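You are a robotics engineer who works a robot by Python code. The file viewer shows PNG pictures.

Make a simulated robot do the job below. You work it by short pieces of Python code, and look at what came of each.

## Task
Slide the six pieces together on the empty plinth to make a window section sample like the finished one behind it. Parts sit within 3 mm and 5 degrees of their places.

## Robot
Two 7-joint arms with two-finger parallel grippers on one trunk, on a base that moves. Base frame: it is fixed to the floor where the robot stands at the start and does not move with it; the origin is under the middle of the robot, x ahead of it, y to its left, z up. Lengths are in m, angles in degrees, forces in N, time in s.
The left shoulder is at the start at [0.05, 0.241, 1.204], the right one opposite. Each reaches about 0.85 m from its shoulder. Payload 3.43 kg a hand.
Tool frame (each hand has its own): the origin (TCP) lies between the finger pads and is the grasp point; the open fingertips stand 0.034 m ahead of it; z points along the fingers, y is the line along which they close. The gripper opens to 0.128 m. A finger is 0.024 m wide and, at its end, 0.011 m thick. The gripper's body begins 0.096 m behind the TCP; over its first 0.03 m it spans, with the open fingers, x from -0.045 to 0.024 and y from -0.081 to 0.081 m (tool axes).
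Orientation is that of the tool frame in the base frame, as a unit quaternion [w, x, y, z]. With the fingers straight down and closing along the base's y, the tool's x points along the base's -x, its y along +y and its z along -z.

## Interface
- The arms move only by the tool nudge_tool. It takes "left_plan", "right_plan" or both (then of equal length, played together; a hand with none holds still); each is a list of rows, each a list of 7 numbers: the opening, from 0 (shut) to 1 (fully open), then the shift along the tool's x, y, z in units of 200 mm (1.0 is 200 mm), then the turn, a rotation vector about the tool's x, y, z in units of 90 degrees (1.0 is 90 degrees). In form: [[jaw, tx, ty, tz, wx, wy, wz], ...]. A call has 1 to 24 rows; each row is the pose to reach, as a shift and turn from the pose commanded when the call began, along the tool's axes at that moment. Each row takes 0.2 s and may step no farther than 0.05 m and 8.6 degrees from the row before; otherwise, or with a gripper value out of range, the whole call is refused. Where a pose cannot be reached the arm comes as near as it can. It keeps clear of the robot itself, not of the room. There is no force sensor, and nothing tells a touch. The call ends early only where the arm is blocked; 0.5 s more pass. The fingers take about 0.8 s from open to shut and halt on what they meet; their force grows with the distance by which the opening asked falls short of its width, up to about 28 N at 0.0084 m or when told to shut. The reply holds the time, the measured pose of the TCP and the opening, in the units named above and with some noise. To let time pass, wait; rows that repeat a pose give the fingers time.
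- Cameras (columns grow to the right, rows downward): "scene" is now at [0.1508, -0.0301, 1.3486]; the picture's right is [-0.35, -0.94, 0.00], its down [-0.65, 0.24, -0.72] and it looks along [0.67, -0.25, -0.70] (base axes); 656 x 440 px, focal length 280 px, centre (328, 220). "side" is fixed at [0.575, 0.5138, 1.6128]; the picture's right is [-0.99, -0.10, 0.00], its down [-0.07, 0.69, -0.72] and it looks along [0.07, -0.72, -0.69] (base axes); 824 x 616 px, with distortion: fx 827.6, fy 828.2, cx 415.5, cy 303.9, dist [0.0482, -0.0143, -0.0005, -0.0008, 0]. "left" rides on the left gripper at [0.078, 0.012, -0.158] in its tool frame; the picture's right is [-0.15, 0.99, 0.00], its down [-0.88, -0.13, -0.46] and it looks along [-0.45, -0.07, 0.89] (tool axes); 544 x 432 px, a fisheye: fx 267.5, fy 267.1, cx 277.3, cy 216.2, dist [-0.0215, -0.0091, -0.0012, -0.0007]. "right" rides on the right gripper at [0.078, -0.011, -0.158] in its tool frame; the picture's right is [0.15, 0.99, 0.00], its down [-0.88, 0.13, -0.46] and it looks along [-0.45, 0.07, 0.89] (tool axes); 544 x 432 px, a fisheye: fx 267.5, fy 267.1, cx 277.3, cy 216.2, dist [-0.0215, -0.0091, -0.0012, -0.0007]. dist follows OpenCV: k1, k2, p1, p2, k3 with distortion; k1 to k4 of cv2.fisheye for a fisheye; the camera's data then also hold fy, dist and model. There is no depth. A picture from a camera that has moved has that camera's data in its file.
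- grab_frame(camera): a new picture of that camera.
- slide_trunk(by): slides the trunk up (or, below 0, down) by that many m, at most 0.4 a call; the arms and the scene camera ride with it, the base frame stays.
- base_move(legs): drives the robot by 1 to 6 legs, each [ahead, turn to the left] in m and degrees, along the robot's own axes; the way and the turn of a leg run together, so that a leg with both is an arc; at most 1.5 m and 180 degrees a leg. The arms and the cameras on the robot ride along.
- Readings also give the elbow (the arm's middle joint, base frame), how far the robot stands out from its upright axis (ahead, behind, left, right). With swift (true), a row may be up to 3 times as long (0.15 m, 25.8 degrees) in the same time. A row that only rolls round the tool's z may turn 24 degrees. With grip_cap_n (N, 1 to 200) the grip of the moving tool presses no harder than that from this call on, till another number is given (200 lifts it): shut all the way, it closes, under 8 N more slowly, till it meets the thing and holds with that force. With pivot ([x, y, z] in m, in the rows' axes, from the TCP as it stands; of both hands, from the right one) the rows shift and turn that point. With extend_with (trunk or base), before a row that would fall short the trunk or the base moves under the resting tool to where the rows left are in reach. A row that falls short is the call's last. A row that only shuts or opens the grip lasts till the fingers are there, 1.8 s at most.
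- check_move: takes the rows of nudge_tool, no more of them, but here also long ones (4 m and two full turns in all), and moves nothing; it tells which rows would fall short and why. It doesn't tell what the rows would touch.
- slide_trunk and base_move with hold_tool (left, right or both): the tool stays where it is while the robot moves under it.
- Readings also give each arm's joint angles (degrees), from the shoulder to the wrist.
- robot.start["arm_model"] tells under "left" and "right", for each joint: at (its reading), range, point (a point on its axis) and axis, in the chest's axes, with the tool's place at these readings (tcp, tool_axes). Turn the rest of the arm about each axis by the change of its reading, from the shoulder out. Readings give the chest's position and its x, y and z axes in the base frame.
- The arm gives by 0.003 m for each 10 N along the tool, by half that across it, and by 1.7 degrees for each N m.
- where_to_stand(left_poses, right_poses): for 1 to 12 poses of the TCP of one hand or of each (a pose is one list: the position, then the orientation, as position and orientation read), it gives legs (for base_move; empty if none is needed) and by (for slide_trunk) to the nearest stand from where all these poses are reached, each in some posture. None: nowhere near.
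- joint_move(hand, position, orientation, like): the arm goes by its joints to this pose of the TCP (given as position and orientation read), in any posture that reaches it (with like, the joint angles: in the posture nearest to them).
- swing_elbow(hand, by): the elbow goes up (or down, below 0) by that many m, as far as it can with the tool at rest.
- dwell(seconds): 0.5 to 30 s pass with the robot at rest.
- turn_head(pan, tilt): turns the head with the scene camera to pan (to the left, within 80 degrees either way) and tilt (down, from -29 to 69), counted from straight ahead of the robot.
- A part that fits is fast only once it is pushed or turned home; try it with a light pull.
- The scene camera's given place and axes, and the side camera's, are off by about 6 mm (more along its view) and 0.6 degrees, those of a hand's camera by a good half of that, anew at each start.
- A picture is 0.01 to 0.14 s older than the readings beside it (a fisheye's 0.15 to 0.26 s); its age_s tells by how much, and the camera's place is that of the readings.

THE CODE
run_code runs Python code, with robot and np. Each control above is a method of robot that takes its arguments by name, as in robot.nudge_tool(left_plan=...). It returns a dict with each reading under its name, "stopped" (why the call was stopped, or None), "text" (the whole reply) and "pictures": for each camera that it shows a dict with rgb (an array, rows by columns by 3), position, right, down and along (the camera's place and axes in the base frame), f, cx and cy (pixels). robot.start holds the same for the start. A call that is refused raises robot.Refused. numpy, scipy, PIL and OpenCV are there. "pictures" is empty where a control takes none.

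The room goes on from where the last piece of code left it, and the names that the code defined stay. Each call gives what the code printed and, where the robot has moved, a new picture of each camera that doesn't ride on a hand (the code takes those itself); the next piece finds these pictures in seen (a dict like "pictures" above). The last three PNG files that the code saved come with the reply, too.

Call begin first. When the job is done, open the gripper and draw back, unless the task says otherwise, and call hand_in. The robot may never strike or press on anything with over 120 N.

Request:
begin()

```text
The code runs in /workdir/runs/start0.
time: 0.0
left_position: [0.3647, 0.0732, 1.0288]
left_orientation: [0.0, 0.0, 1.0, 0.0]
left_width: 0.1281
left_joint angles: [91.3, 27.7, -79.6, 114.8, -84.3, 99.5, -92.3]
left_elbow: [0.3346, 0.3684, 1.2136]
right_position: [0.2761, -0.5486, 1.129]
right_orientation: [0.0, -0.001, 1.0, 0.0]
right_width: 0.128
right_joint angles: [102.5, 2.0, 70.1, 102.4, -106.9, -105.8, -109.0]
right_elbow: [0.3517, -0.2704, 1.2797]
trunk travel left (down, up): [-0.375, 0.026]
robot x, y, heading: [-0.0012, -0.0018, -0.2]
stands out: [0.413, 0.28, 0.428, 0.63]
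chest position: [0.0007, 0.0009, 1.2047]
chest axes: [[1.0, 0.0, 0.0], [0.0, 1.0, 0.0], [0.0, 0.0, 1.0]]
head pan, tilt: [-20.4, 44.2]
at 0 s; pictures: scene, side
```

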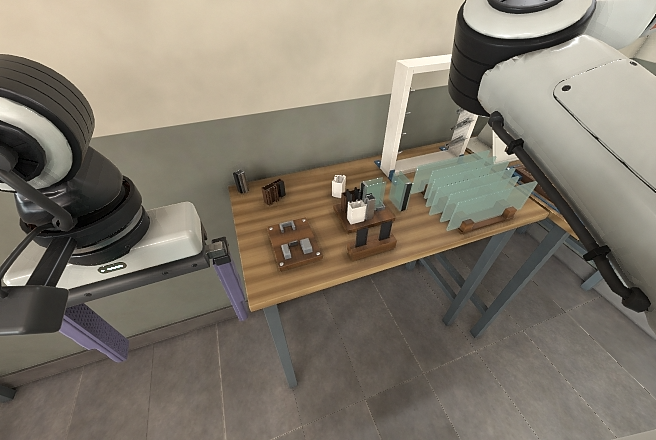

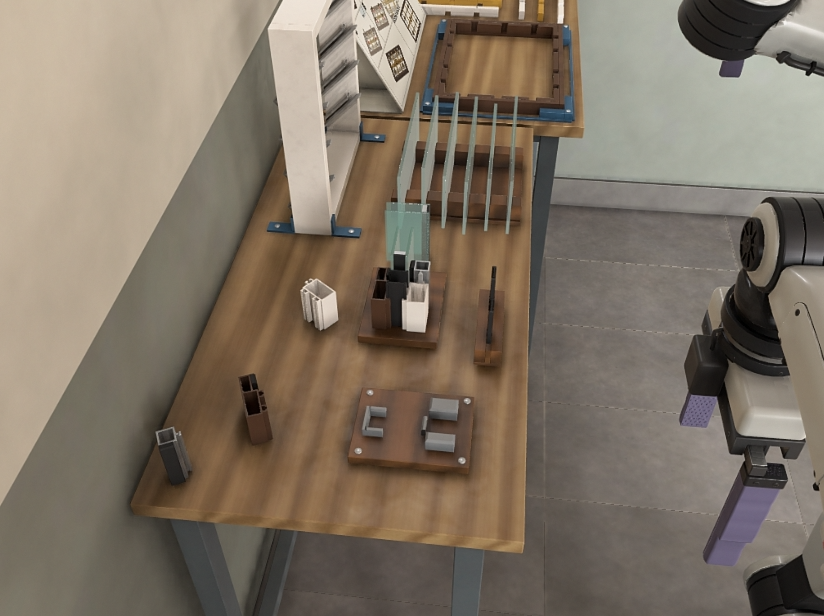

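```python
import cv2, json
from PIL import Image
print(robot.start.keys())
print(robot.start['text'] if 'text' in robot.start else '')
print(robot.start['arm_model'])
for k,p in robot.start['pictures'].items():
    print(k,{a:b for a,b in p.items() if a!='rgb'})
def crop(rgb,x0,y0,x1,y1,s,name):
    im=Image.fromarray(rgb[y0:y1,x0:x1]).resize((int((x1-x0)*s),int((y1-y0)*s)),Image.BICUBIC); im.save(name)
P=robot.start['pictures']
crop(P['side']['rgb'],130,180,550,520,3,'a.png')
crop(P['scene']['rgb'],210,140,450,300,5,'b.png')
import os; print(os.listdir('.'))
```

```text
dict_keys(['stopped', 'text', 'time', 'left_position', 'left_orientation', 'left_width', 'left_joint angles', 'left_elbow', 'right_position', 'right_orientation', 'right_width', 'right_joint angles', 'right_elbow', 'trunk travel left (down, up)', 'robot x, y, heading', 'stands out', 'chest position', 'chest axes', 'head pan, tilt', 'pictures', 'arm_model'])
time: 0.0
left_position: [0.3647, 0.0732, 1.0288]
left_orientation: [0.0, 0.0, 1.0, 0.0]
left_width: 0.1281
left_joint angles: [91.3, 27.7, -79.6, 114.8, -84.3, 99.5, -92.3]
left_elbow: [0.3346, 0.3684, 1.2136]
right_position: [0.2761, -0.5486, 1.129]
right_orientation: [0.0, -0.001, 1.0, 0.0]
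right_width: 0.128
right_joint angles: [102.5, 2.0, 70.1, 102.4, -106.9, -105.8, -109.0]
right_elbow: [0.3517, -0.2704, 1.2797]
trunk travel left (down, up): [-0.375, 0.026]
robot x, y, heading: [-0.0012, -0.0018, -0.2]
stands out: [0.413, 0.28, 0.428, 0.63]
chest position: [0.0007, 0.0009, 1.2047]
chest axes: [[1.0, 0.0, 0.0], [0.0, 1.0, 0.0], [0.0, 0.0, 1.0]]
head pan, tilt: [-20.4, 44.2]
{'left': {'at': [91.27, 27.66, -79.56, 114.79, -84.29, 99.51, -92.28], 'range': [[-66.0, 170.0], [-23.0, 147.0], [-147.0, 147.0], [2.0, 144.0], [-164.0, 164.0], [-115.0, 115.0], [-172.0, 172.0]], 'point': [[0.05, 0.1767, 0.0], [0.05, 0.2411, 0.0], [0.1324, 0.2843, 0.0018], [0.3336, 0.3676, 0.0099], [0.3572, 0.2741, 0.0278], [0.3653, 0.0731, 0.0615], [0.3653, 0.0731, 0.0065]], 'axis': [[0.0, -1.0, 0.0], [-0.0222, 0.0, 0.9998], [-0.8855, -0.4642, -0.0197], [0.1059, -0.1605, -0.9813], [-0.0394, 0.9854, -0.1654], [0.9992, 0.04, -0.0001], [0.0001, 0.0002, 1.0]], 'slides': [False, False, False, False, False, False, False], 'tcp': [0.3652, 0.0731, -0.1745], 'tool_axes': [[-1.0, -0.0002, 0.0001], [-0.0002, 1.0, -0.0002], [-0.0001, -0.0002, -1.0]]}, 'right': {'at': [102.47, 2.01, 70.06, 102.37, -106.93, -105.77, -109.0], 'range': [[-66.0, 170.0], [-23.0, 147.0], [-147.0, 147.0], [2.0, 144.0], [-164.0, 164.0], [-115.0, 115.0], [-172.0, 172.0]], 'point': [[0.05, -0.1768, 0.0], [0.05, -0.2412, 0.0], [0.1408, -0.2444, 0.0201], [0.3504, -0.2708, 0.0734], [0.339, -0.3629, 0.1051], [0.2753, -0.5486, 0.1606], [0.2753, -0.5486, 0.1056]], 'axis': [[0.0, -1.0, 0.0], [0.2159, 0.0, -0.9764], [0.9758, -0.0351, 0.2158], [0.1913, -0.3408, -0.9205], [-0.3125, -0.9101, 0.272], [-0.9458, 0.3246, -0.0003], [0.0002, -0.0004, -1.0]], 'slides': [False, False, False, False, False, False, False], 'tcp': [0.2753, -0.5487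, -0.0754], 'tool_axes': [[-1.0, -0.0011, -0.0002], [-0.0011, 1.0, -0.0004], [0.0002, -0.0004, -1.0]]}}
scene {'position': array([ 0.1508, -0.0301,  1.3486]), 'right': array([-0.3489, -0.9372,  0.    ]), 'down': array([-0.6529,  0.243 , -0.7174]), 'along': array([ 0.6723, -0.2503, -0.6967]), 'f': 280.3, 'cx': 328.0, 'cy': 220.0, 'age_s': 0.032}
right {'position': array([ 0.1974, -0.5597,  1.2856]), 'right': array([-1.490e-01,  9.889e-01,  3.000e-04]), 'down': array([0.8809, 0.1326, 0.4545]), 'along': array([ 0.4493,  0.068 , -0.8908]), 'f': 267.5, 'cx': 277.3, 'cy': 216.2, 'fy': 267.1, 'dist': array([-0.0215, -0.0091, -0.0012, -0.0007]), 'model': 'fisheye', 'age_s': 0.201}
left {'position': array([0.2869, 0.0834, 1.1882]), 'right': array([ 1.467e-01,  9.892e-01, -7.000e-04]), 'down': array([ 0.8805, -0.1303,  0.4557]), 'along': array([ 0.4507, -0.0674, -0.8901]), 'f': 267.5, 'cx': 277.3, 'cy': 216.2, 'fy': 267.1, 'dist': array([-0.0215, -0.0091, -0.0012, -0.0007]), 'model': 'fisheye', 'age_s': 0.203}
side {'position': array([0.575 , 0.5138, 1.6128]), 'right': array([-0.995 , -0.1003,  0.    ]), 'down': array([-0.0692,  0.686 , -0.7243]), 'along': array([ 0.0727, -0.7206, -0.6895]), 'f': 827.6, 'cx': 415.5, 'cy': 303.9, 'fy': 828.2, 'dist': array([ 0.0482, -0.0143, -0.0005, -0.0008,  0.    ]), 'model': 'radial', 'age_s': 0.023}
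['now.json', '.link', '.new', 'a.png', '.mark', '.shown', 'printed.txt', 'pics', 'b.png']
at 0 s; pictures: a.png, b.png
```

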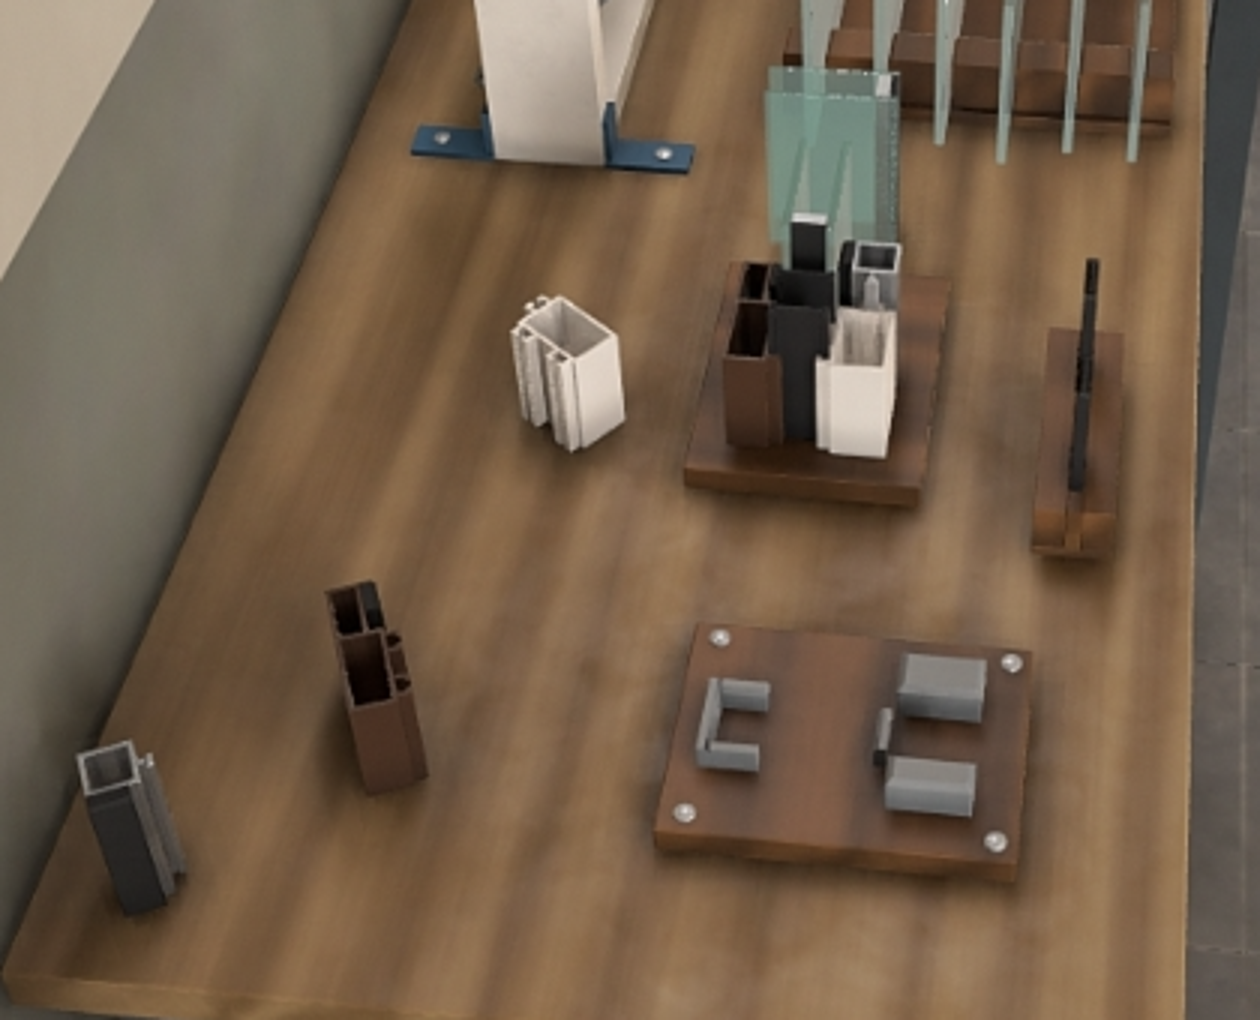

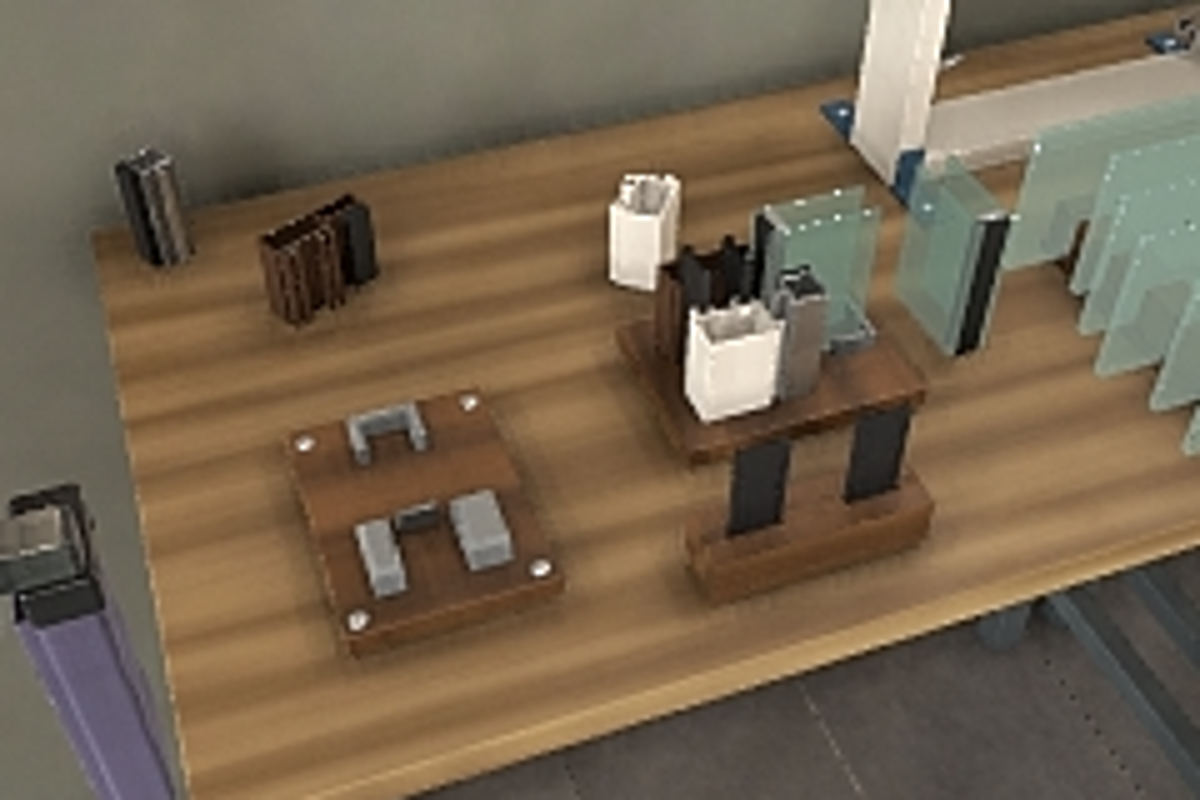

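```python
open('lib.py','w').write('''
import numpy as np, cv2
from PIL import Image, ImageDraw
from scipy.spatial.transform import Rotation as Rot
def camR(c): 
    M=np.array([c['right'],c['down'],c['along']],float)
    u,s,vt=np.linalg.svd(M); return u@vt
def Kmat(c): return np.array([[c['f'],0,c['cx']],[0,c.get('fy',c['f']),c['cy']],[0,0,1.]])
def ray(c,uv):
    uv=np.array(uv,float).reshape(-1,1,2)
    m=c.get('model')
    if m=='fisheye': n=cv2.fisheye.undistortPoints(uv,Kmat(c),np.array(c['dist'],float))
    elif m=='radial': n=cv2.undistortPoints(uv,Kmat(c),np.array(c['dist'],float))
    else: n=cv2.undistortPoints(uv,Kmat(c),None)
    n=n.reshape(-1,2); d=np.c_[n,np.ones(len(n))]@camR(c)
    d/=np.linalg.norm(d,axis=1)[:,None]
    return d
def proj(c,P):
    P=np.array(P,float).reshape(-1,3); q=(P-c['position'])@camR(c).T
    m=c.get('model')
    if m=='fisheye':
        r=np.hypot(q[:,0],q[:,1]); th=np.arctan2(r,q[:,2]); k=c['dist']
        td=th*(1+k[0]*th**2+k[1]*th**4+k[2]*th**6+k[3]*th**8)
        s=td/np.maximum(r,1e-12)
        return np.c_[c['f']*q[:,0]*s+c['cx'],c['fy']*q[:,1]*s+c['cy']]
    uv,_=cv2.projectPoints(q,np.zeros(3),np.zeros(3),Kmat(c),np.array(c['dist'],float) if m=='radial' else None)
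    return uv.reshape(-1,2)
def onz(c,uv,z):
    d=ray(c,uv); t=(z-c['position'][2])/d[:,2]; return c['position']+d*t[:,None]
def tri(obs):
    A=np.zeros((3,3)); b=np.zeros(3)
    for c,uv in obs:
        d=ray(c,uv)[0]; M=np.eye(3)-np.outer(d,d); A+=M; b+=M@c['position']
    p=np.linalg.solve(A,b)
    return p,[round(float(np.linalg.norm(proj(c,p)[0]-np.array(uv))),2) for c,uv in obs]
def q2R(q): return Rot.from_quat([q[1],q[2],q[3],q[0]]).as_matrix()
def R2q(R):
    x,y,z,w=Rot.from_matrix(R).as_quat(); return [w,x,y,z]
def crop(rgb,x0,y0,x1,y1,s,name,gamma=1.0):
    a=rgb[y0:y1,x0:x1]
    if gamma!=1: a=(255*(a/255.)**gamma).astype(np.uint8)
    im=Image.fromarray(a).resize((int((x1-x0)*s),int((y1-y0)*s)),Image.BICUBIC); im.save(name); return im
''')
exec(open('lib.py').read())
np.set_printoptions(precision=4,suppress=True,linewidth=150)
P0=robot.start['pictures']
sd=lambda x,y:(130+x/3-.33,180+y/3-.33)
sc=lambda x,y:(210+x/5-.4,140+y/5-.4)
for n,a,b in [('screw far-left(+x,+y)',sd(685,813),sc(305,443)),('screw +x,-y',sd(720,637),sc(470,402)),('screw -x,-y',sd(1012,662),sc(541,568)),('screw -x,+y',sd(995,842),sc(357,620)),
   ('table corner',sd(5,972),sc(93,235)),('white top',sd(565,325),sc(648,193)),('brown top',sd(357,640),sc(310,220)),('grey top',sd(108,767),sc(140,163)),('glass top',sd(890,75),sc(1003,215)),('strip1 top',sd(1083,375),sc(762,445)),('strip2 top',sd(1092,275),sc(882,410)),('sample white top',sd(865,338),sc(735,320))]:
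    print(n,tri([(P0['side'],a),(P0['scene'],b)]))
print(onz(P0['side'],[(523,543),(133,505),(532,127)],0.72))
Image.fromarray(P0['left']['rgb']).resize((1088,864)).save('a.png');Image.fromarray(P0['right']['rgb']).resize((1088,864)).save('b.png')
```

```text
screw far-left(+x,+y) (array([ 0.702 , -0.0701,  0.8044]), [1.35, 0.59])
screw +x,-y (array([ 0.7015, -0.1629,  0.8037]), [0.8, 0.36])
screw -x,-y (array([ 0.5771, -0.1623,  0.8021]), [1.23, 0.62])
screw -x,+y (array([ 0.5781, -0.0691,  0.8025]), [2.04, 1.0])
table corner (array([0.9495, 0.0185, 0.7918]), [1.45, 0.5])
white top (array([ 0.7917, -0.3045,  0.8479]), [0.48, 0.22])
brown top (array([ 0.8381, -0.1085,  0.8487]), [1.35, 0.55])
grey top (array([ 0.9072, -0.0232,  0.8667]), [2.8, 1.03])
glass top (array([ 0.6574, -0.4596,  0.8843]), [0.69, 0.37])
strip1 top (array([ 0.5556, -0.2671,  0.8726]), [0.66, 0.36])
strip2 top (array([ 0.5541, -0.3298,  0.8755]), [0.47, 0.26])
sample white top (array([ 0.6538, -0.298 ,  0.8594]), [0.9, 0.46])
[[ 0.4994 -0.0196  0.72  ]
 [ 0.9808 -0.025   0.72  ]
 [ 0.4878 -0.9552  0.72  ]]
at 0 s; pictures: a.png, b.png
```

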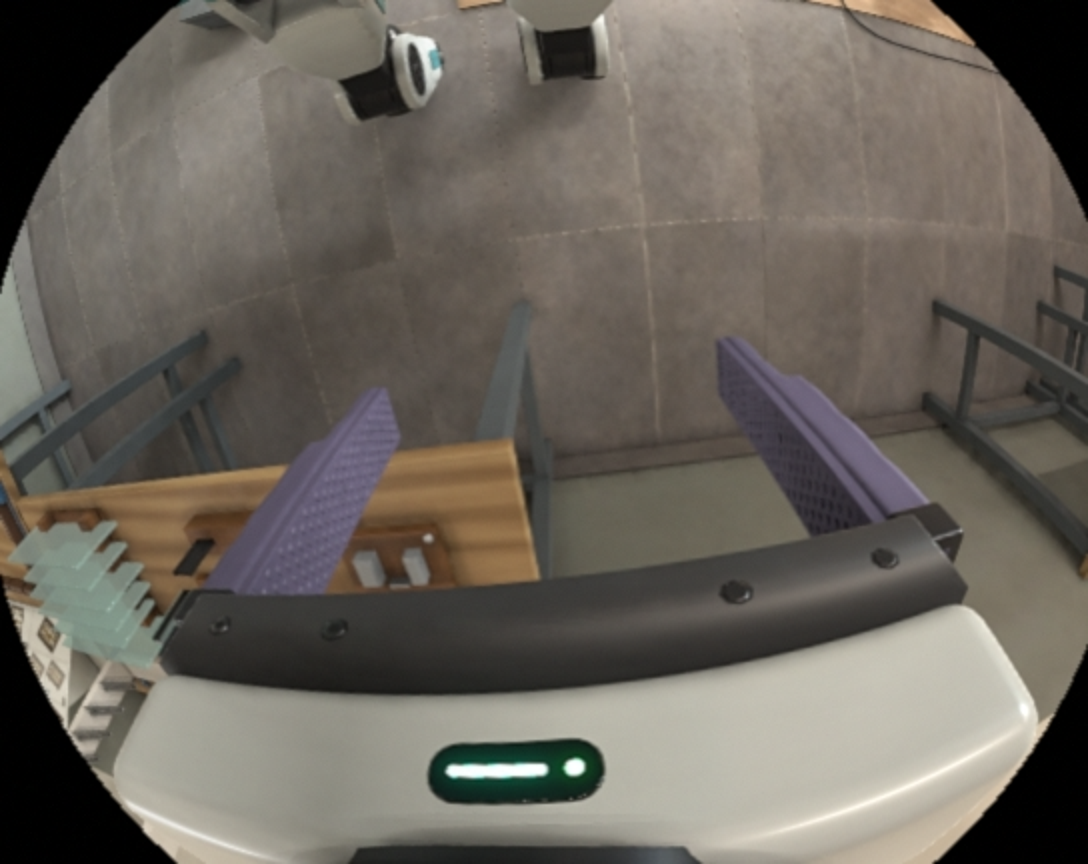

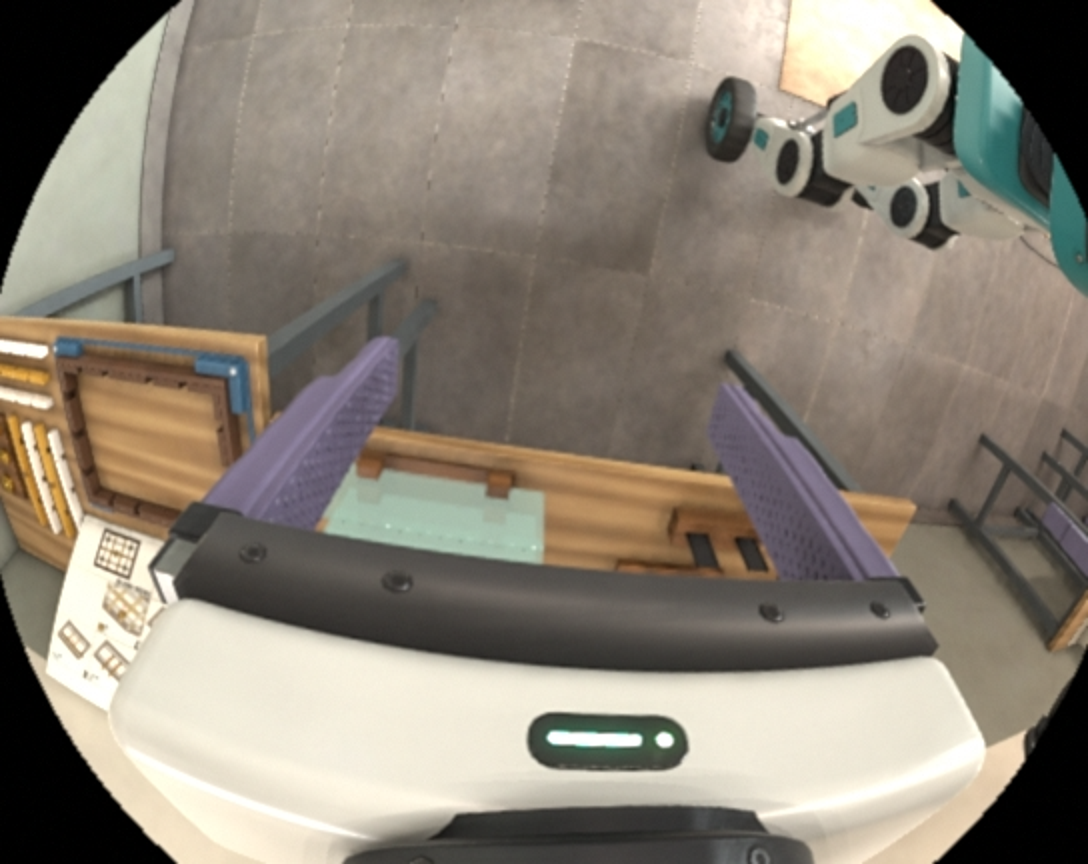

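```python
for i in range(4):
    r=robot.grab_frame(camera='left'); print({k:v for k,v in r.items() if k not in('pictures',)}, r['pictures']['left']['position'], r['pictures']['left']['along'])
def Rdown(yaw):
    # tool x along -x at yaw 0
    return Rot.from_euler('z',yaw,degrees=True).as_matrix()@np.diag([-1.,1,-1])
def pose(p,R): return [float(v) for v in list(p)+list(R2q(R))]
for nm,p in [('grey',[0.907,-0.023,0.87]),('brown',[0.838,-0.108,0.87]),('white',[0.79,-0.305,0.87]),('glass',[0.69,-0.46,0.9]),('plinth',[0.62,-0.116,0.95])]:
    for h in('left','right'):
        r=robot.where_to_stand(**{h+'_poses':[pose(p,Rdown(0))]}); print(nm,h,r['text'])
```

```text
{'stopped': None, 'text': 'taken', 'taken': ''} [0.2869 0.0834 1.1882] [ 0.4507 -0.0674 -0.8901]
{'stopped': None, 'text': 'taken', 'taken': ''} [0.2869 0.0834 1.1882] [ 0.4507 -0.0674 -0.8901]
{'stopped': None, 'text': 'taken', 'taken': ''} [0.2869 0.0834 1.1882] [ 0.4507 -0.0674 -0.8901]
{'stopped': None, 'text': 'taken', 'taken': ''} [0.2869 0.0834 1.1882] [ 0.4507 -0.0674 -0.8901]
grey left legs: [[0.0, -36.9], [0.375, 0.0], [0.0, 6.9]]
by: 0.0
grey right legs: [[0.0, 38.7], [0.4802, 0.0], [0.0, -38.7]]
by: -0.1
brown left legs: [[0.0, -36.9], [0.375, 0.0], [0.0, 21.9]]
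by: 0.0
brown right legs: [[0.225, 0.0], [0.0, 30.0]]
by: 0.0
white left legs: [[0.0, -51.3], [0.4802, 0.0], [0.0, 51.3]]
by: 0.0
white right legs: [[0.225, 0.0], [0.0, 15.0]]
by: 0.0
glass left legs: [[0.0, -51.3], [0.4802, 0.0], [0.0, 51.3]]
by: 0.0
glass right legs: [[0.225, 0.0]]
by: 0.0
plinth left legs: [[0.0, -45.0], [0.2121, 0.0], [0.0, 45.0]]
by: 0.0
plinth right legs: [[0.15, 0.0]]
by: 0.0
at 0 s; pictures: scene, side
```

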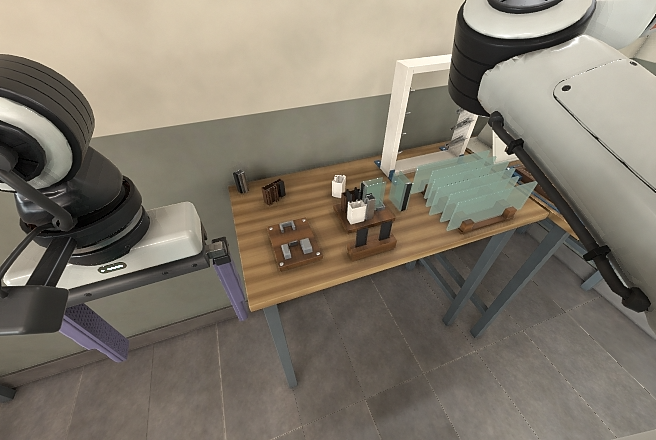

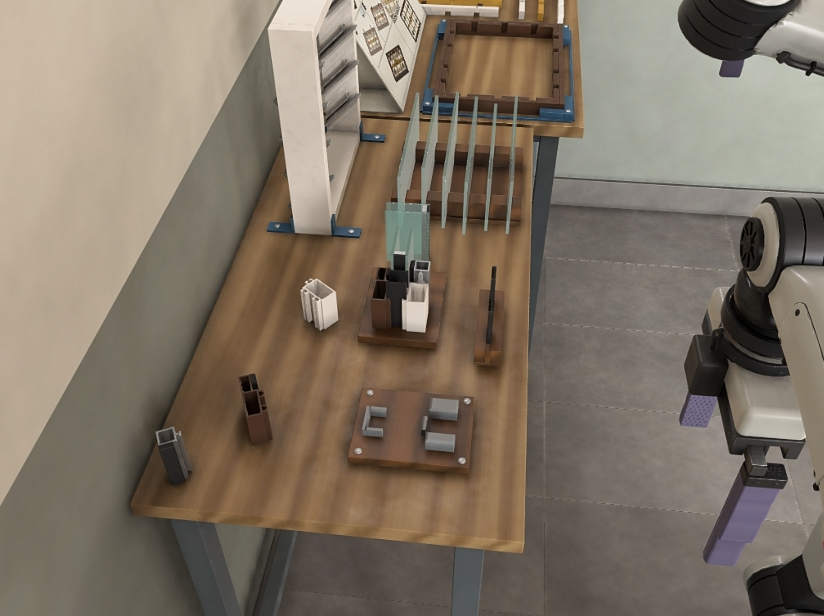

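```python
print('leg foot',onz(P0['scene'],[(293,386),(447,325),(473,335)],0.0))
print('table',onz(P0['side'],[(523,543),(133,505),(532,127)],0.788), onz(P0['scene'],[(248,304),(228,187),(548,211)],0.788))
print('panes',tri([(P0['side'],(517,96)),(P0['scene'],(536,181))]))
for i in range(5):
    r=robot.dwell(seconds=0.5); print(r['left_position'],r['left_orientation'],r['right_position'],r['robot x, y, heading'],r['left_width'])
r=robot.base_move(legs=[[0,-38],[0.2,0],[0,38]]); print(r['text'])
```

```text
leg foot [[ 0.5467 -0.0173  0.    ]
 [ 0.5414 -0.8084  0.    ]
 [ 0.4556 -0.8948  0.    ]]
table [[ 0.5052  0.021   0.788 ]
 [ 0.9499  0.0161  0.788 ]
 [ 0.4944 -0.8433  0.788 ]] [[ 0.5051  0.0253  0.788 ]
 [ 0.9508  0.0207  0.788 ]
 [ 0.4999 -0.857   0.788 ]]
panes (array([ 0.5304, -0.7666,  0.8965]), [1.78, 1.23])
[0.3647, 0.0732, 1.0287] [0.0, 0.0, 1.0, 0.0] [0.2761, -0.5486, 1.1289] [-0.0012, -0.0018, -0.2] 0.1281
[0.3647, 0.0732, 1.0287] [0.0, 0.0, 1.0, 0.0] [0.2761, -0.5486, 1.129] [-0.0012, -0.0018, -0.2] 0.1281
[0.3647, 0.0732, 1.0288] [0.0, 0.0, 1.0, 0.0] [0.2761, -0.5486, 1.129] [-0.0012, -0.0018, -0.2] 0.1281
[0.3647, 0.0732, 1.0288] [0.0, 0.0, 1.0, 0.0] [0.2761, -0.5486, 1.129] [-0.0012, -0.0018, -0.2] 0.1281
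[0.3647, 0.0732, 1.0288] [0.0, 0.0, 1.0, 0.0] [0.2761, -0.5486, 1.129] [-0.0012, -0.0018, -0.2] 0.1281
time: 7.8
left_position: [0.5237, -0.0492, 1.0299]
left_orientation: [0.0, 0.0, 1.0, 0.0]
left_width: 0.1281
left_joint angles: [91.2, 27.8, -79.5, 114.9, -84.3, 99.5, -92.3]
left_elbow: [0.4919, 0.2464, 1.2123]
right_position: [0.4329, -0.6718, 1.1268]
right_orientation: [0.0, 0.0, 1.0, 0.0]
right_width: 0.128
right_joint angles: [102.4, 2.1, 70.1, 102.3, -106.9, -105.7, -109.0]
right_elbow: [0.5109, -0.3923, 1.277]
trunk travel left (down, up): [-0.375, 0.026]
robot x, y, heading: [0.1584, -0.1247, -0.3]
stands out: [0.413, 0.28, 0.428, 0.63]
chest position: [0.1584, -0.1228, 1.2041]
chest axes: [[1.0, -0.0009, 0.0], [0.0009, 1.0, 0.0003], [0.0, -0.0003, 1.0]]
head pan, tilt: [-20.4, 44.2]
at 8 s; pictures: scene, side
```

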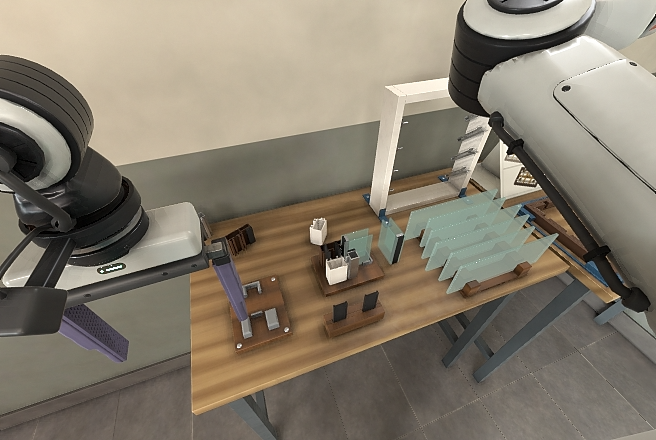

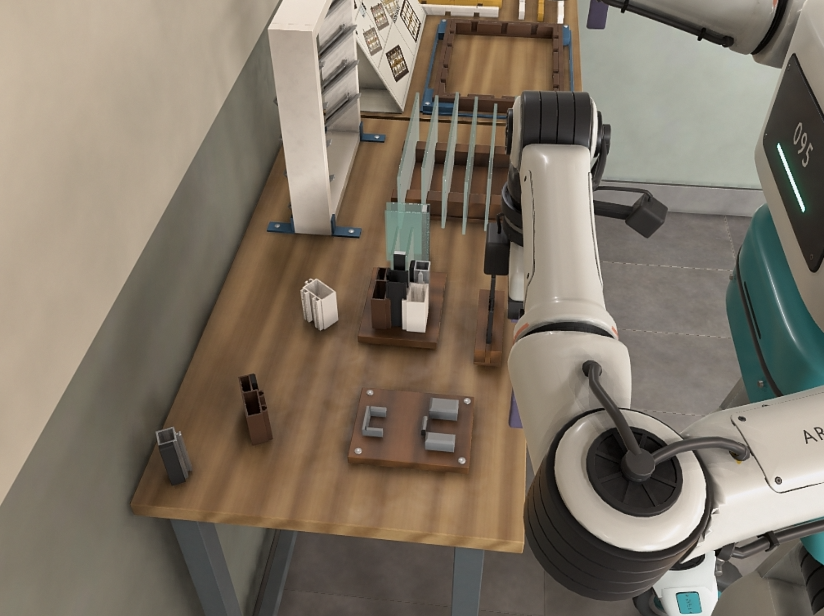

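```python
open('lib2.py','w').write('''
import pickle
def Rdown(yaw,tilt=0,roll=0):
    # yaw about base z; tilt>0: fingers lean toward tool -x (away from the camera side); roll about tool x
    return Rot.from_euler('z',yaw,degrees=True).as_matrix()@np.diag([-1.,1,-1])@Rot.from_euler('y',-tilt,degrees=True).as_matrix()@Rot.from_euler('x',roll,degrees=True).as_matrix()
def pose(p,R): return [float(v) for v in list(p)+list(R2q(R))]
def upd(r):
    global last
    if 'left_position' in r: last=r
    return r
def meas(h): return np.array(last[h+'_position'],float), q2R(last[h+'_orientation'])
def sync(h=None):
    for k in ([h] if h else ['left','right']):
        cmd[k]=list(meas(k))
def mkrows(h,p,R,jw,step,astep,hold=0,n=None):
    p0,R0=cmd[h]
    d=R0.T@(np.array(p)-p0); w=Rot.from_matrix(R0.T@R).as_rotvec(degrees=True)
    if n is None: n=max(1,int(np.ceil(max(np.linalg.norm(d)/step,np.linalg.norm(w)/astep))))
    return [[float(jw)]+[float(v) for v in list(d*(i/n)/0.2)+list(w*(i/n)/90)] for i in list(range(1,n+1))+[n]*hold]
def move(h,p=None,R=None,jw=None,step=0.03,astep=6,hold=0,quiet=False,**kw):
    p0,R0=cmd[h]
    p=p0.copy() if p is None else np.array(p,float); R=R0.copy() if R is None else R
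    if jw is None: jw=jaw[h]
    w=Rot.from_matrix(R0.T@R).as_rotvec(degrees=True)
    n=max(1,int(np.ceil(max(np.linalg.norm(p-p0)/step,np.linalg.norm(w)/astep))))
    m=int(np.ceil(n/(24-hold)))
    for j in range(1,m+1):
        pj=p0+(p-p0)*j/m; Rj=R0@Rot.from_rotvec(w*j/m,degrees=True).as_matrix()
        rows=mkrows(h,pj,Rj,jw,step,astep,hold if j==m else 0)
        r=upd(robot.nudge_tool(**{h+'_plan':rows},**kw)); jaw[h]=jw
        if r['stopped']:
            print('STOPPED',r['stopped']); print(r['text']); sync(h); return False
        cmd[h]=[pj,Rj]
    pm,Rm=meas(h)
    if not quiet: print(h,'at',pm,'err mm',np.round((pm-p)*1000,1),'rot',np.round(Rot.from_matrix(Rm@R.T).as_rotvec(degrees=True),2),'w',last[h+'_width'],'j',last[h+'_joint angles'])
    return True
def rel(h,d,**kw): return move(h,cmd[h][0]+np.array(d,float),**kw)
def check(h,p,R):
    r=robot.check_move(**{h+'_plan':mkrows(h,p,R,jaw[h],1,1,n=8)}); return r['text']
def snap(cam,name=None,n=1):
    c=dict(robot.grab_frame(camera=cam)['pictures'][cam])
    if n>1:
        acc=c['rgb'].astype(np.float32)
        for i in range(n-1): acc+=robot.grab_frame(camera=cam)['pictures'][cam]['rgb']
        c['rgb']=np.clip(acc/n+0.5,0,255).astype(np.uint8)
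    c['tool']={k:meas(k) for k in ('left','right')}; c['cmd']={k:[cmd[k][0].copy(),cmd[k][1].copy()] for k in cmd}; c['cam']=cam
    c['width']={k:last[k+'_width'] for k in ('left','right')}
    if name: S[name]=c; pickle.dump(c,open('snap_'+name+'.pkl','wb'))
    return c
def ortho(c,z,xr,yr,res=0.0002,gamma=1.0,grid=0.01):
    # top view: up=+x, left=+y
    xs=np.arange(xr[1],xr[0],-res); ys=np.arange(yr[1],yr[0],-res)
    X,Y=np.meshgrid(xs,ys,indexing='ij')
    uv=proj(c,np.c_[X.ravel(),Y.ravel(),np.full(X.size,z)]).astype(np.float32).reshape(X.shape+(2,))
    a=cv2.remap(c['rgb'],uv[...,0],uv[...,1],cv2.INTER_CUBIC)
    if gamma!=1: a=(255*(a/255.)**gamma).astype(np.uint8)
    im=Image.fromarray(a); d=ImageDraw.Draw(im)
    if grid:
        for x in np.arange(np.ceil(xr[0]/grid)*grid,xr[1],grid):
            v=(xr[1]-x)/res; d.line([(0,v),(8,v)],fill=(255,255,0)); d.text((10,v-5),'%.3f'%x,fill=(255,255,0))
        for y in np.arange(np.ceil(yr[0]/grid)*grid,yr[1],grid):
            u=(yr[1]-y)/res; d.line([(u,0),(u,8)],fill=(255,255,0)); d.text((u-15,10),'%.3f'%y,fill=(255,255,0))
    return im
def show(c,name,s=2,gamma=1.0):
    h,w=c['rgb'].shape[:2]; return crop(c['rgb'],0,0,w,h,s,name,gamma)
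''')
exec(open('lib2.py').read())
cmd={}; jaw={'left':1.0,'right':1.0}; S={}
upd(r); sync()
c=snap('left'); print(c['position'],c['along'],c['right']); c=snap('right'); print(c['position'],c['along'],c['right'])
print(check('left',[0.68,-0.116,0.93],Rdown(0)))
print(check('right',[0.74,-0.33,0.96],Rdown(0)))
```

```text
[ 0.4451 -0.0386  1.1886] [ 0.4489 -0.0679 -0.891 ] [ 0.1495  0.9888 -0.0001]
[ 0.355  -0.6824  1.2851] [ 0.4495  0.0639 -0.891 ] [-0.1462  0.9892 -0.0028]
every row is in reach
right hand would fall short: row 6, 7, 8 (row 6: the arm would meet the robot's body; short by 0.054 m and 0.0 degrees; another posture of the arm reaches the last pose; with extend_with the robot looks for a place from which the rows are in reach)
at 8 s; pictures: scene, side
```

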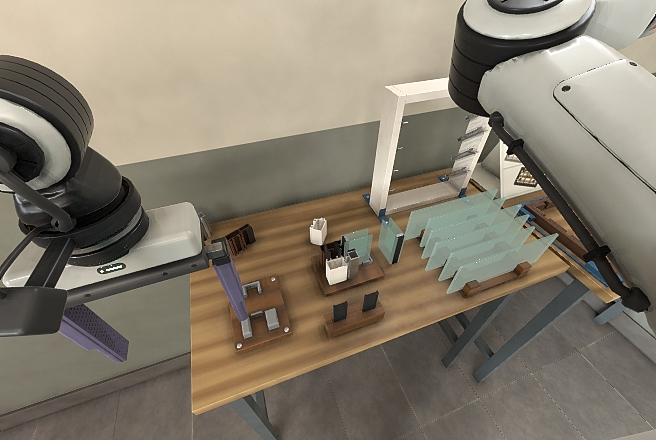

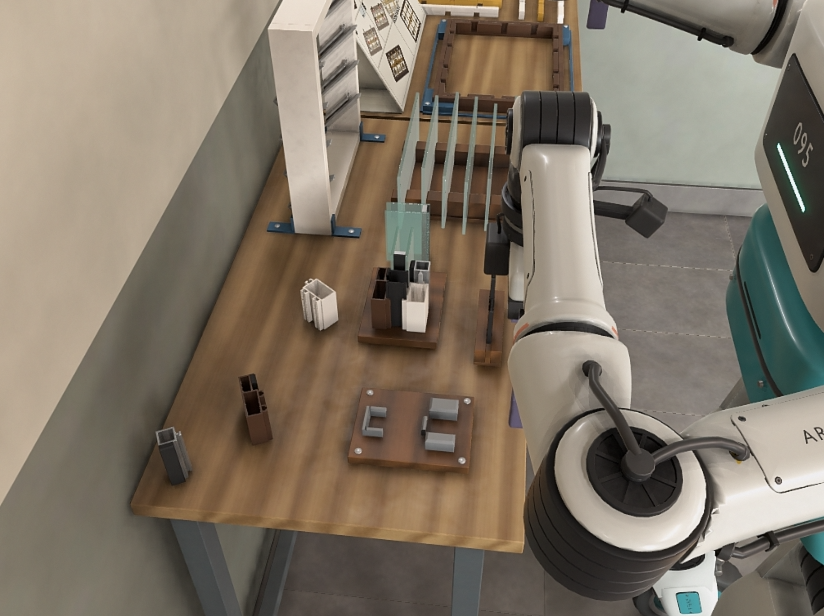

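```python
move('left',[0.68,-0.116,0.95],Rdown(0))
c=snap('left','pl0'); show(c,'a.png'); print(c['position'])
move('left',[0.68,-0.116,0.88],Rdown(0))
c=snap('left','pl1',n=3); show(c,'b.png'); print(c['position'])
ortho(c,0.803,(0.55,0.73),(-0.19,-0.04)).save('c.png')
```

```text
left at [ 0.6795 -0.1148  0.9504] err mm [-0.5  1.2  0.4] rot [ 0.    0.11 -0.11] w 0.1281 j [85.6, 7.1, -86.4, 68.3, -95.1, 91.4, -119.0]
[ 0.6024 -0.1035  1.1086]
left at [ 0.6789 -0.1151  0.8788] err mm [-1.1  0.9 -1.2] rot [0. 0. 0.] w 0.1281 j [79.4, 6.4, -90.1, 66.1, -99.1, 84.6, -119.9]
[ 0.6028 -0.1057  1.0378]
at 11 s; pictures: scene, side, a.png, b.png, c.png
```

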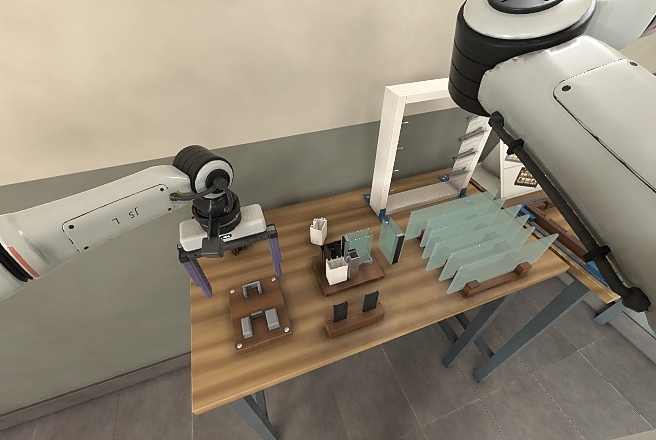

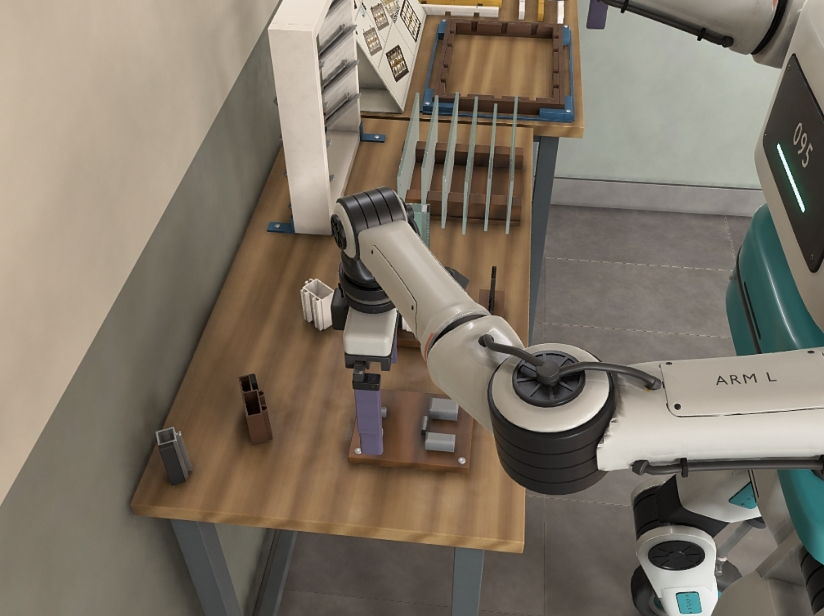

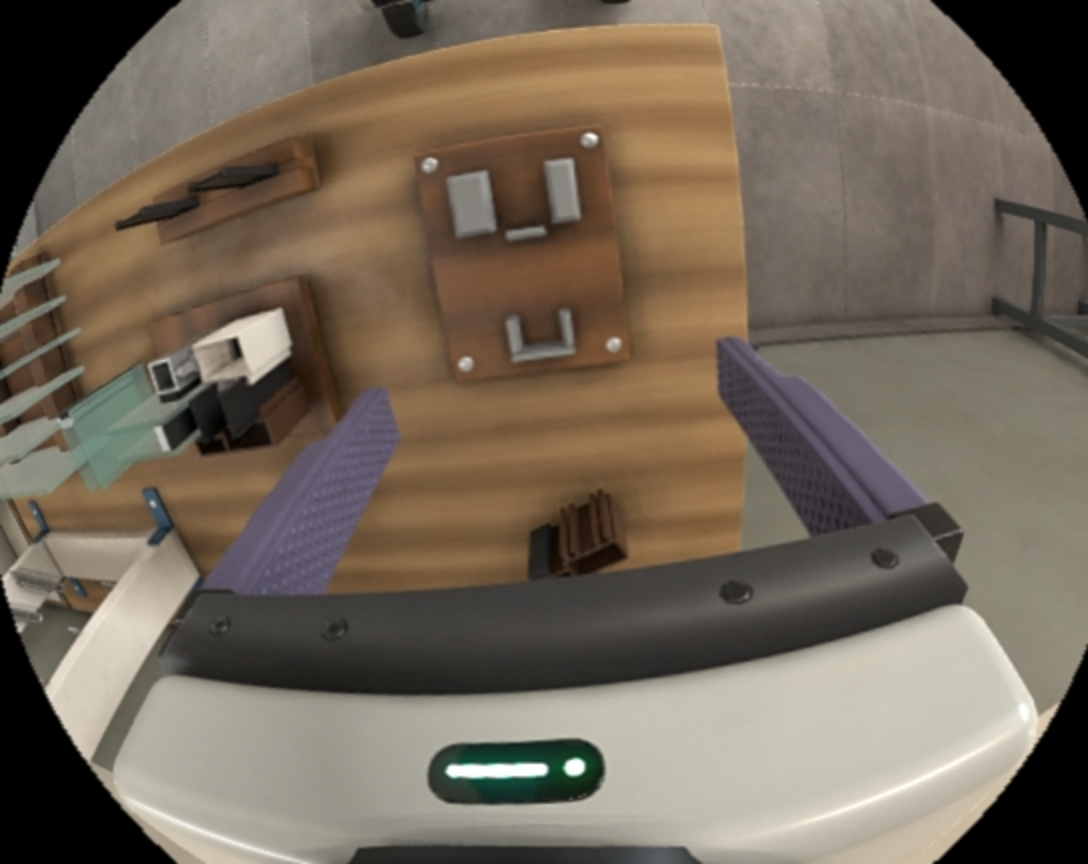

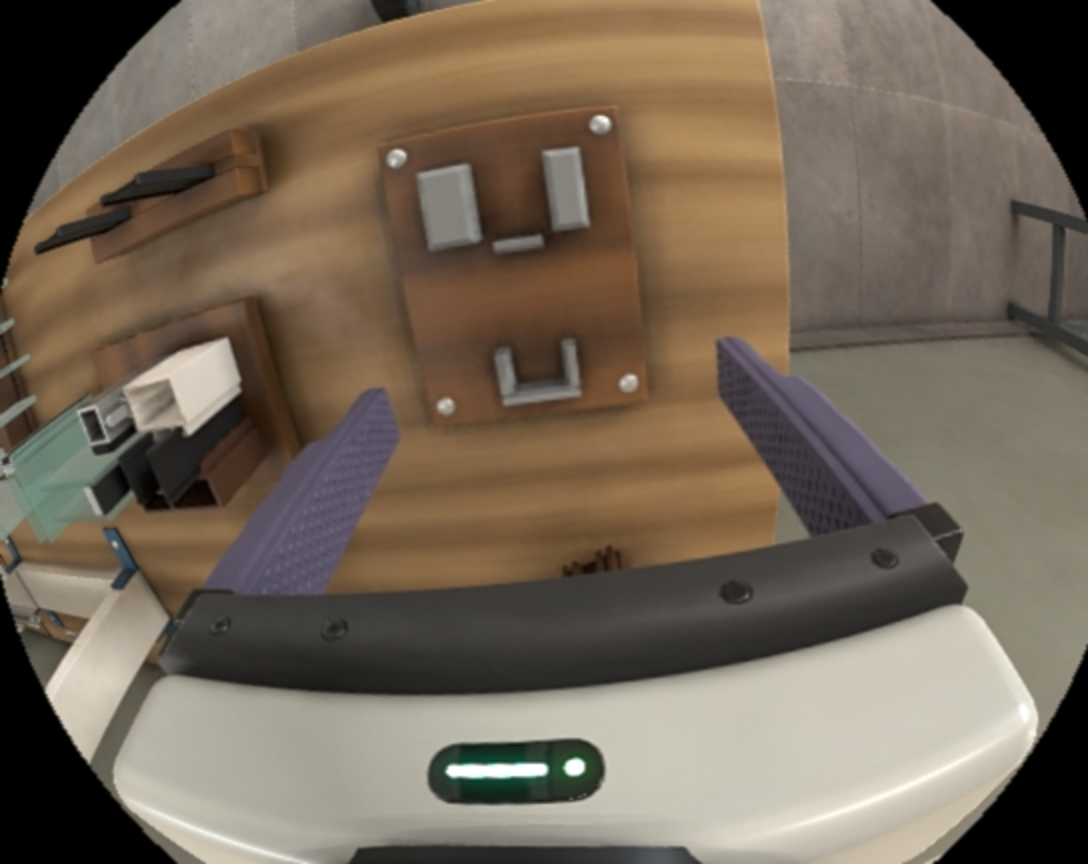

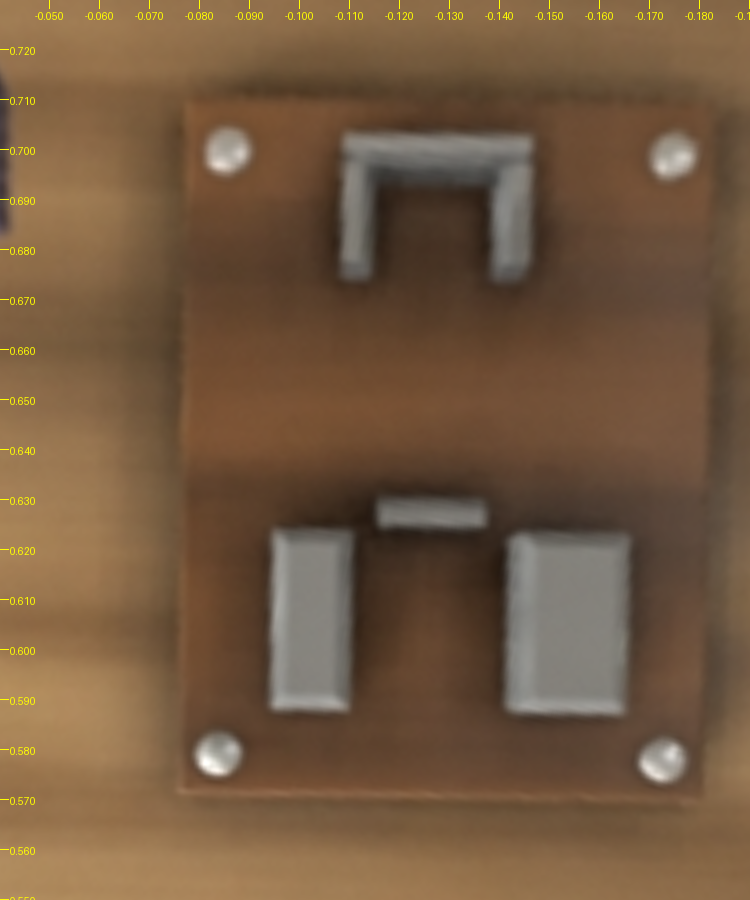

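```python
open('lib3.py','w').write('''
from scipy.optimize import least_squares
AM=robot.start['arm_model']
def fk(h,q,chest=None):
    m=AM[h]; R=np.eye(3); t=np.zeros(3); pts=[]
    for i in range(7):
        a=np.array(m['axis'][i]); a=a/np.linalg.norm(a); p=np.array(m['point'][i])
        pts.append(R@p+t)
        Ri=Rot.from_rotvec(a*np.radians(q[i]-m['at'][i])).as_matrix()
        t=R@(p-Ri@p)+t; R=R@Ri
    P=R@np.array(m['tcp'])+t; RT=R@np.array(m['tool_axes']).T
    if chest is None: chest=(np.array(last['chest position']),np.array(last['chest axes']).T)
    c,C=chest
    return c+C@P, C@RT, [c+C@x for x in pts]
def ik(h,p,R,q0,chest=None,w=0.002):
    rg=np.array(AM[h]['range'])
    def f(q):
        P,RT,_=fk(h,q,chest)
        return np.r_[(P-p)*1000,Rot.from_matrix(RT@R.T).as_rotvec(degrees=True)*3,(q-q0)*w]
    s=least_squares(f,np.clip(q0,rg[:,0]+2,rg[:,1]-2),bounds=(rg[:,0]+1,rg[:,1]-1))
    return s.x,np.linalg.norm(s.fun[:6])
''')
exec(open('lib3.py').read())
print(fk('left',last['left_joint angles'])[:2], last['left_position'])
rng=np.random.default_rng(0)
rg=np.array(AM['right']['range'])
for i in range(14):
    q0=rng.uniform(rg[:,0],rg[:,1])
    q,e=ik('right',np.array([0.55,-0.42,1.05]),Rdown(0),q0)
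    if e<0.5: print(np.round(q),fk('right',q)[2][3])
```

```text
(array([ 0.679 , -0.1159,  0.8796]), array([[-1.    ,  0.0011, -0.0007],
       [ 0.0011,  1.    , -0.0002],
       [ 0.0007, -0.0002, -1.    ]])) [0.6789, -0.1151, 0.8788]
[  71.   61.  -51.  116.  -88.  114. -127.] [ 0.3691 -0.6265  1.1634]
[ -24.  137.   21.  116.  -54.   64. -144.] [ 0.3198 -0.57    1.4081]
[ -21.  146.   12.  116.  -45.   56. -151.] [ 0.3181 -0.5336  1.4401]
[  71.   61.  -51.  116.   92. -114.   53.] [ 0.3691 -0.6264  1.1634]
[-24. 138.  20. 116. 127. -63.  36.] [ 0.3196 -0.5673  1.4109]
[ 107.   66.  -94.  116.  -79.   97. -129.] [ 0.3476 -0.6385  1.2449]
[  71.   61.  -51.  116.   92. -114.   53.] [ 0.3691 -0.6264  1.1634]
at 11 s; pictures: none, as the robot has not moved
```

```python
move('left',[0.66,-0.116,0.98]); move('left',[0.55,0.08,1.02])
q,e=ik('right',np.array([0.50,-0.52,1.1]),Rdown(0),np.array([100,60,-85,116,-80,97,-120.]));print(q,e)
def jmove(h,p,R,like=None):
    kw={} if like is None else {'like':[float(v) for v in like]}
    r=upd(robot.joint_move(hand=h,position=[float(v) for v in p],orientation=[float(v) for v in R2q(R)],**kw))
    if r['stopped']: print('STOPPED',r['text']); sync(h)
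    else: cmd[h]=[np.array(p,float),R.copy()]
    print(h,meas(h)[0],last[h+'_orientation'],last[h+'_joint angles'])
jmove('right',[0.50,-0.52,1.1],Rdown(0),q)
print(check('right',[0.74,-0.32,0.96],Rdown(0)))
```

```text
left at [ 0.6587 -0.115   0.9801] err mm [-1.3  1.   0.1] rot [ 0.   -0.11  0.  ] w 0.1281 j [88.2, 9.4, -85.0, 75.2, -92.9, 94.1, -114.3]
left at [0.5502 0.0787 1.019 ] err mm [ 0.2 -1.3 -1. ] rot [-0.11 -0.11 -0.11] w 0.1281 j [89.0, 50.8, -78.8, 118.4, -85.6, 99.3, -112.2]
[ 105.3435   82.6625  -80.3529  116.282   -76.5759  111.2118 -143.7128] 5.182982241671705e-05
Traceback (most recent call last):
  File "code8", line 10, in <module>
    jmove('right',[0.50,-0.52,1.1],Rdown(0),q)
    ~~~~~^^^^^^^^^^^^^^^^^^^^^^^^^^^^^^^^^^^^^
  File "code8", line 6, in jmove
    r=upd(robot.joint_move(hand=h,position=[float(v) for v in p],orientation=[float(v) for v in R2q(R)],**kw))
          ~~~~~~~~~~~~~~~~^^^^^^^^^^^^^^^^^^^^^^^^^^^^^^^^^^^^^^^^^^^^^^^^^^^^^^^^^^^^^^^^^^^^^^^^^^^^^^^^^^^
Refused: it found no way there; nothing moved
at 14 s; pictures: scene, side
```

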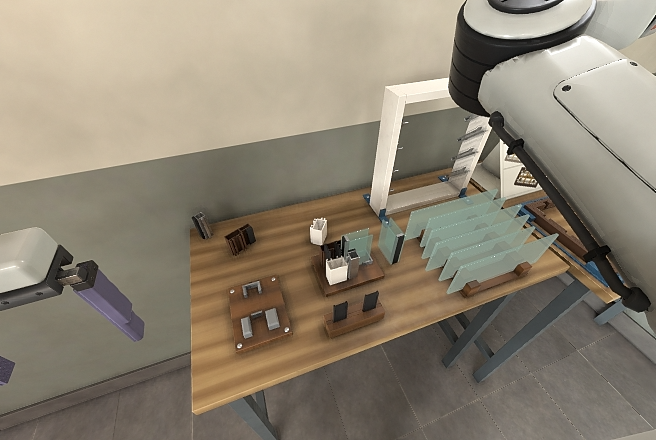

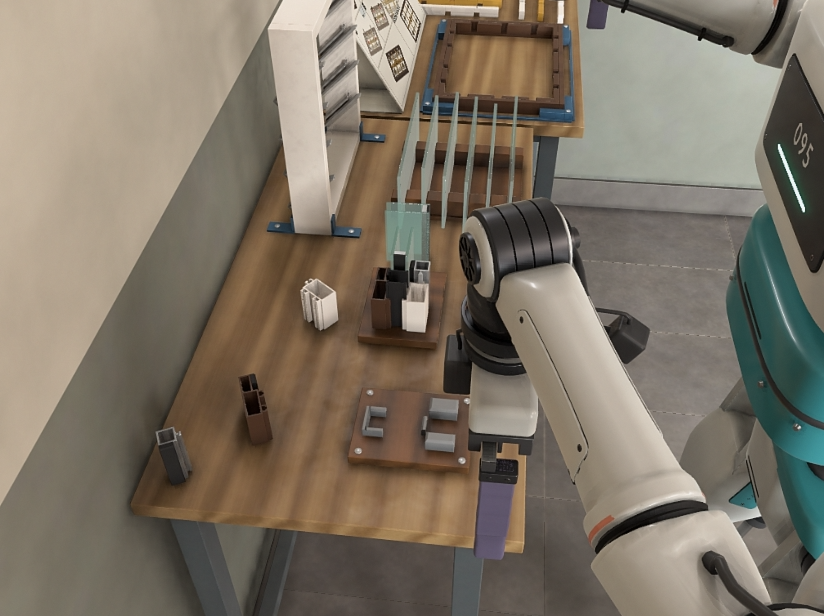

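```python
qa=np.array(last['right_joint angles'])
for tgt,R,q0 in [([0.55,-0.50,1.1],Rdown(0),[100,60,-85,116,100,-97,45.]),([0.55,-0.50,1.1],Rdown(0),[100,60,-85,116,-80,97,-135.]),([0.60,-0.50,1.15],Rdown(0,60),[40,10,0,110,0,-90,0.]),([0.60,-0.50,1.15],Rdown(0,60),[60,20,-40,110,60,-70,0.])]:
    q,e=ik('right',np.array(tgt),R,np.array(q0)); print(np.round(q),e)
    print(np.round([fk('right',qa+(q-qa)*t)[0] for t in np.linspace(0,1,7)],2).tolist())
```

```text
[ 105.   73.  -83.  108.  101. -109.   37.] 2.4618109655798612e-05
[[0.43, -0.67, 1.13], [0.44, -0.78, 1.3], [0.45, -0.76, 1.5], [0.52, -0.64, 1.59], [0.63, -0.54, 1.51], [0.66, -0.51, 1.29], [0.55, -0.5, 1.1]]
[ 105.   73.  -83.  108.  -79.  109. -143.] 2.4589243893528123e-05
[[0.43, -0.67, 1.13], [0.27, -0.82, 1.34], [0.16, -0.71, 1.63], [0.27, -0.43, 1.77], [0.53, -0.26, 1.64], [0.66, -0.33, 1.33], [0.55, -0.5, 1.1]]
[  27.   27.   29.  141.   41. -114.    5.] 0.00015841790192197783
[[0.43, -0.67, 1.13], [0.45, -0.72, 1.12], [0.47, -0.76, 1.14], [0.51, -0.76, 1.19], [0.55, -0.72, 1.22], [0.6, -0.62, 1.21], [0.6, -0.5, 1.15]]
[  23.   34.   28.  141.   45. -109.   12.] 0.00012308625632120724
[[0.43, -0.67, 1.13], [0.45, -0.73, 1.12], [0.46, -0.78, 1.15], [0.49, -0.79, 1.2], [0.54, -0.74, 1.24], [0.6, -0.63, 1.23], [0.6, -0.5, 1.15]]
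at 14 s; pictures: none, as the robot has not moved
```

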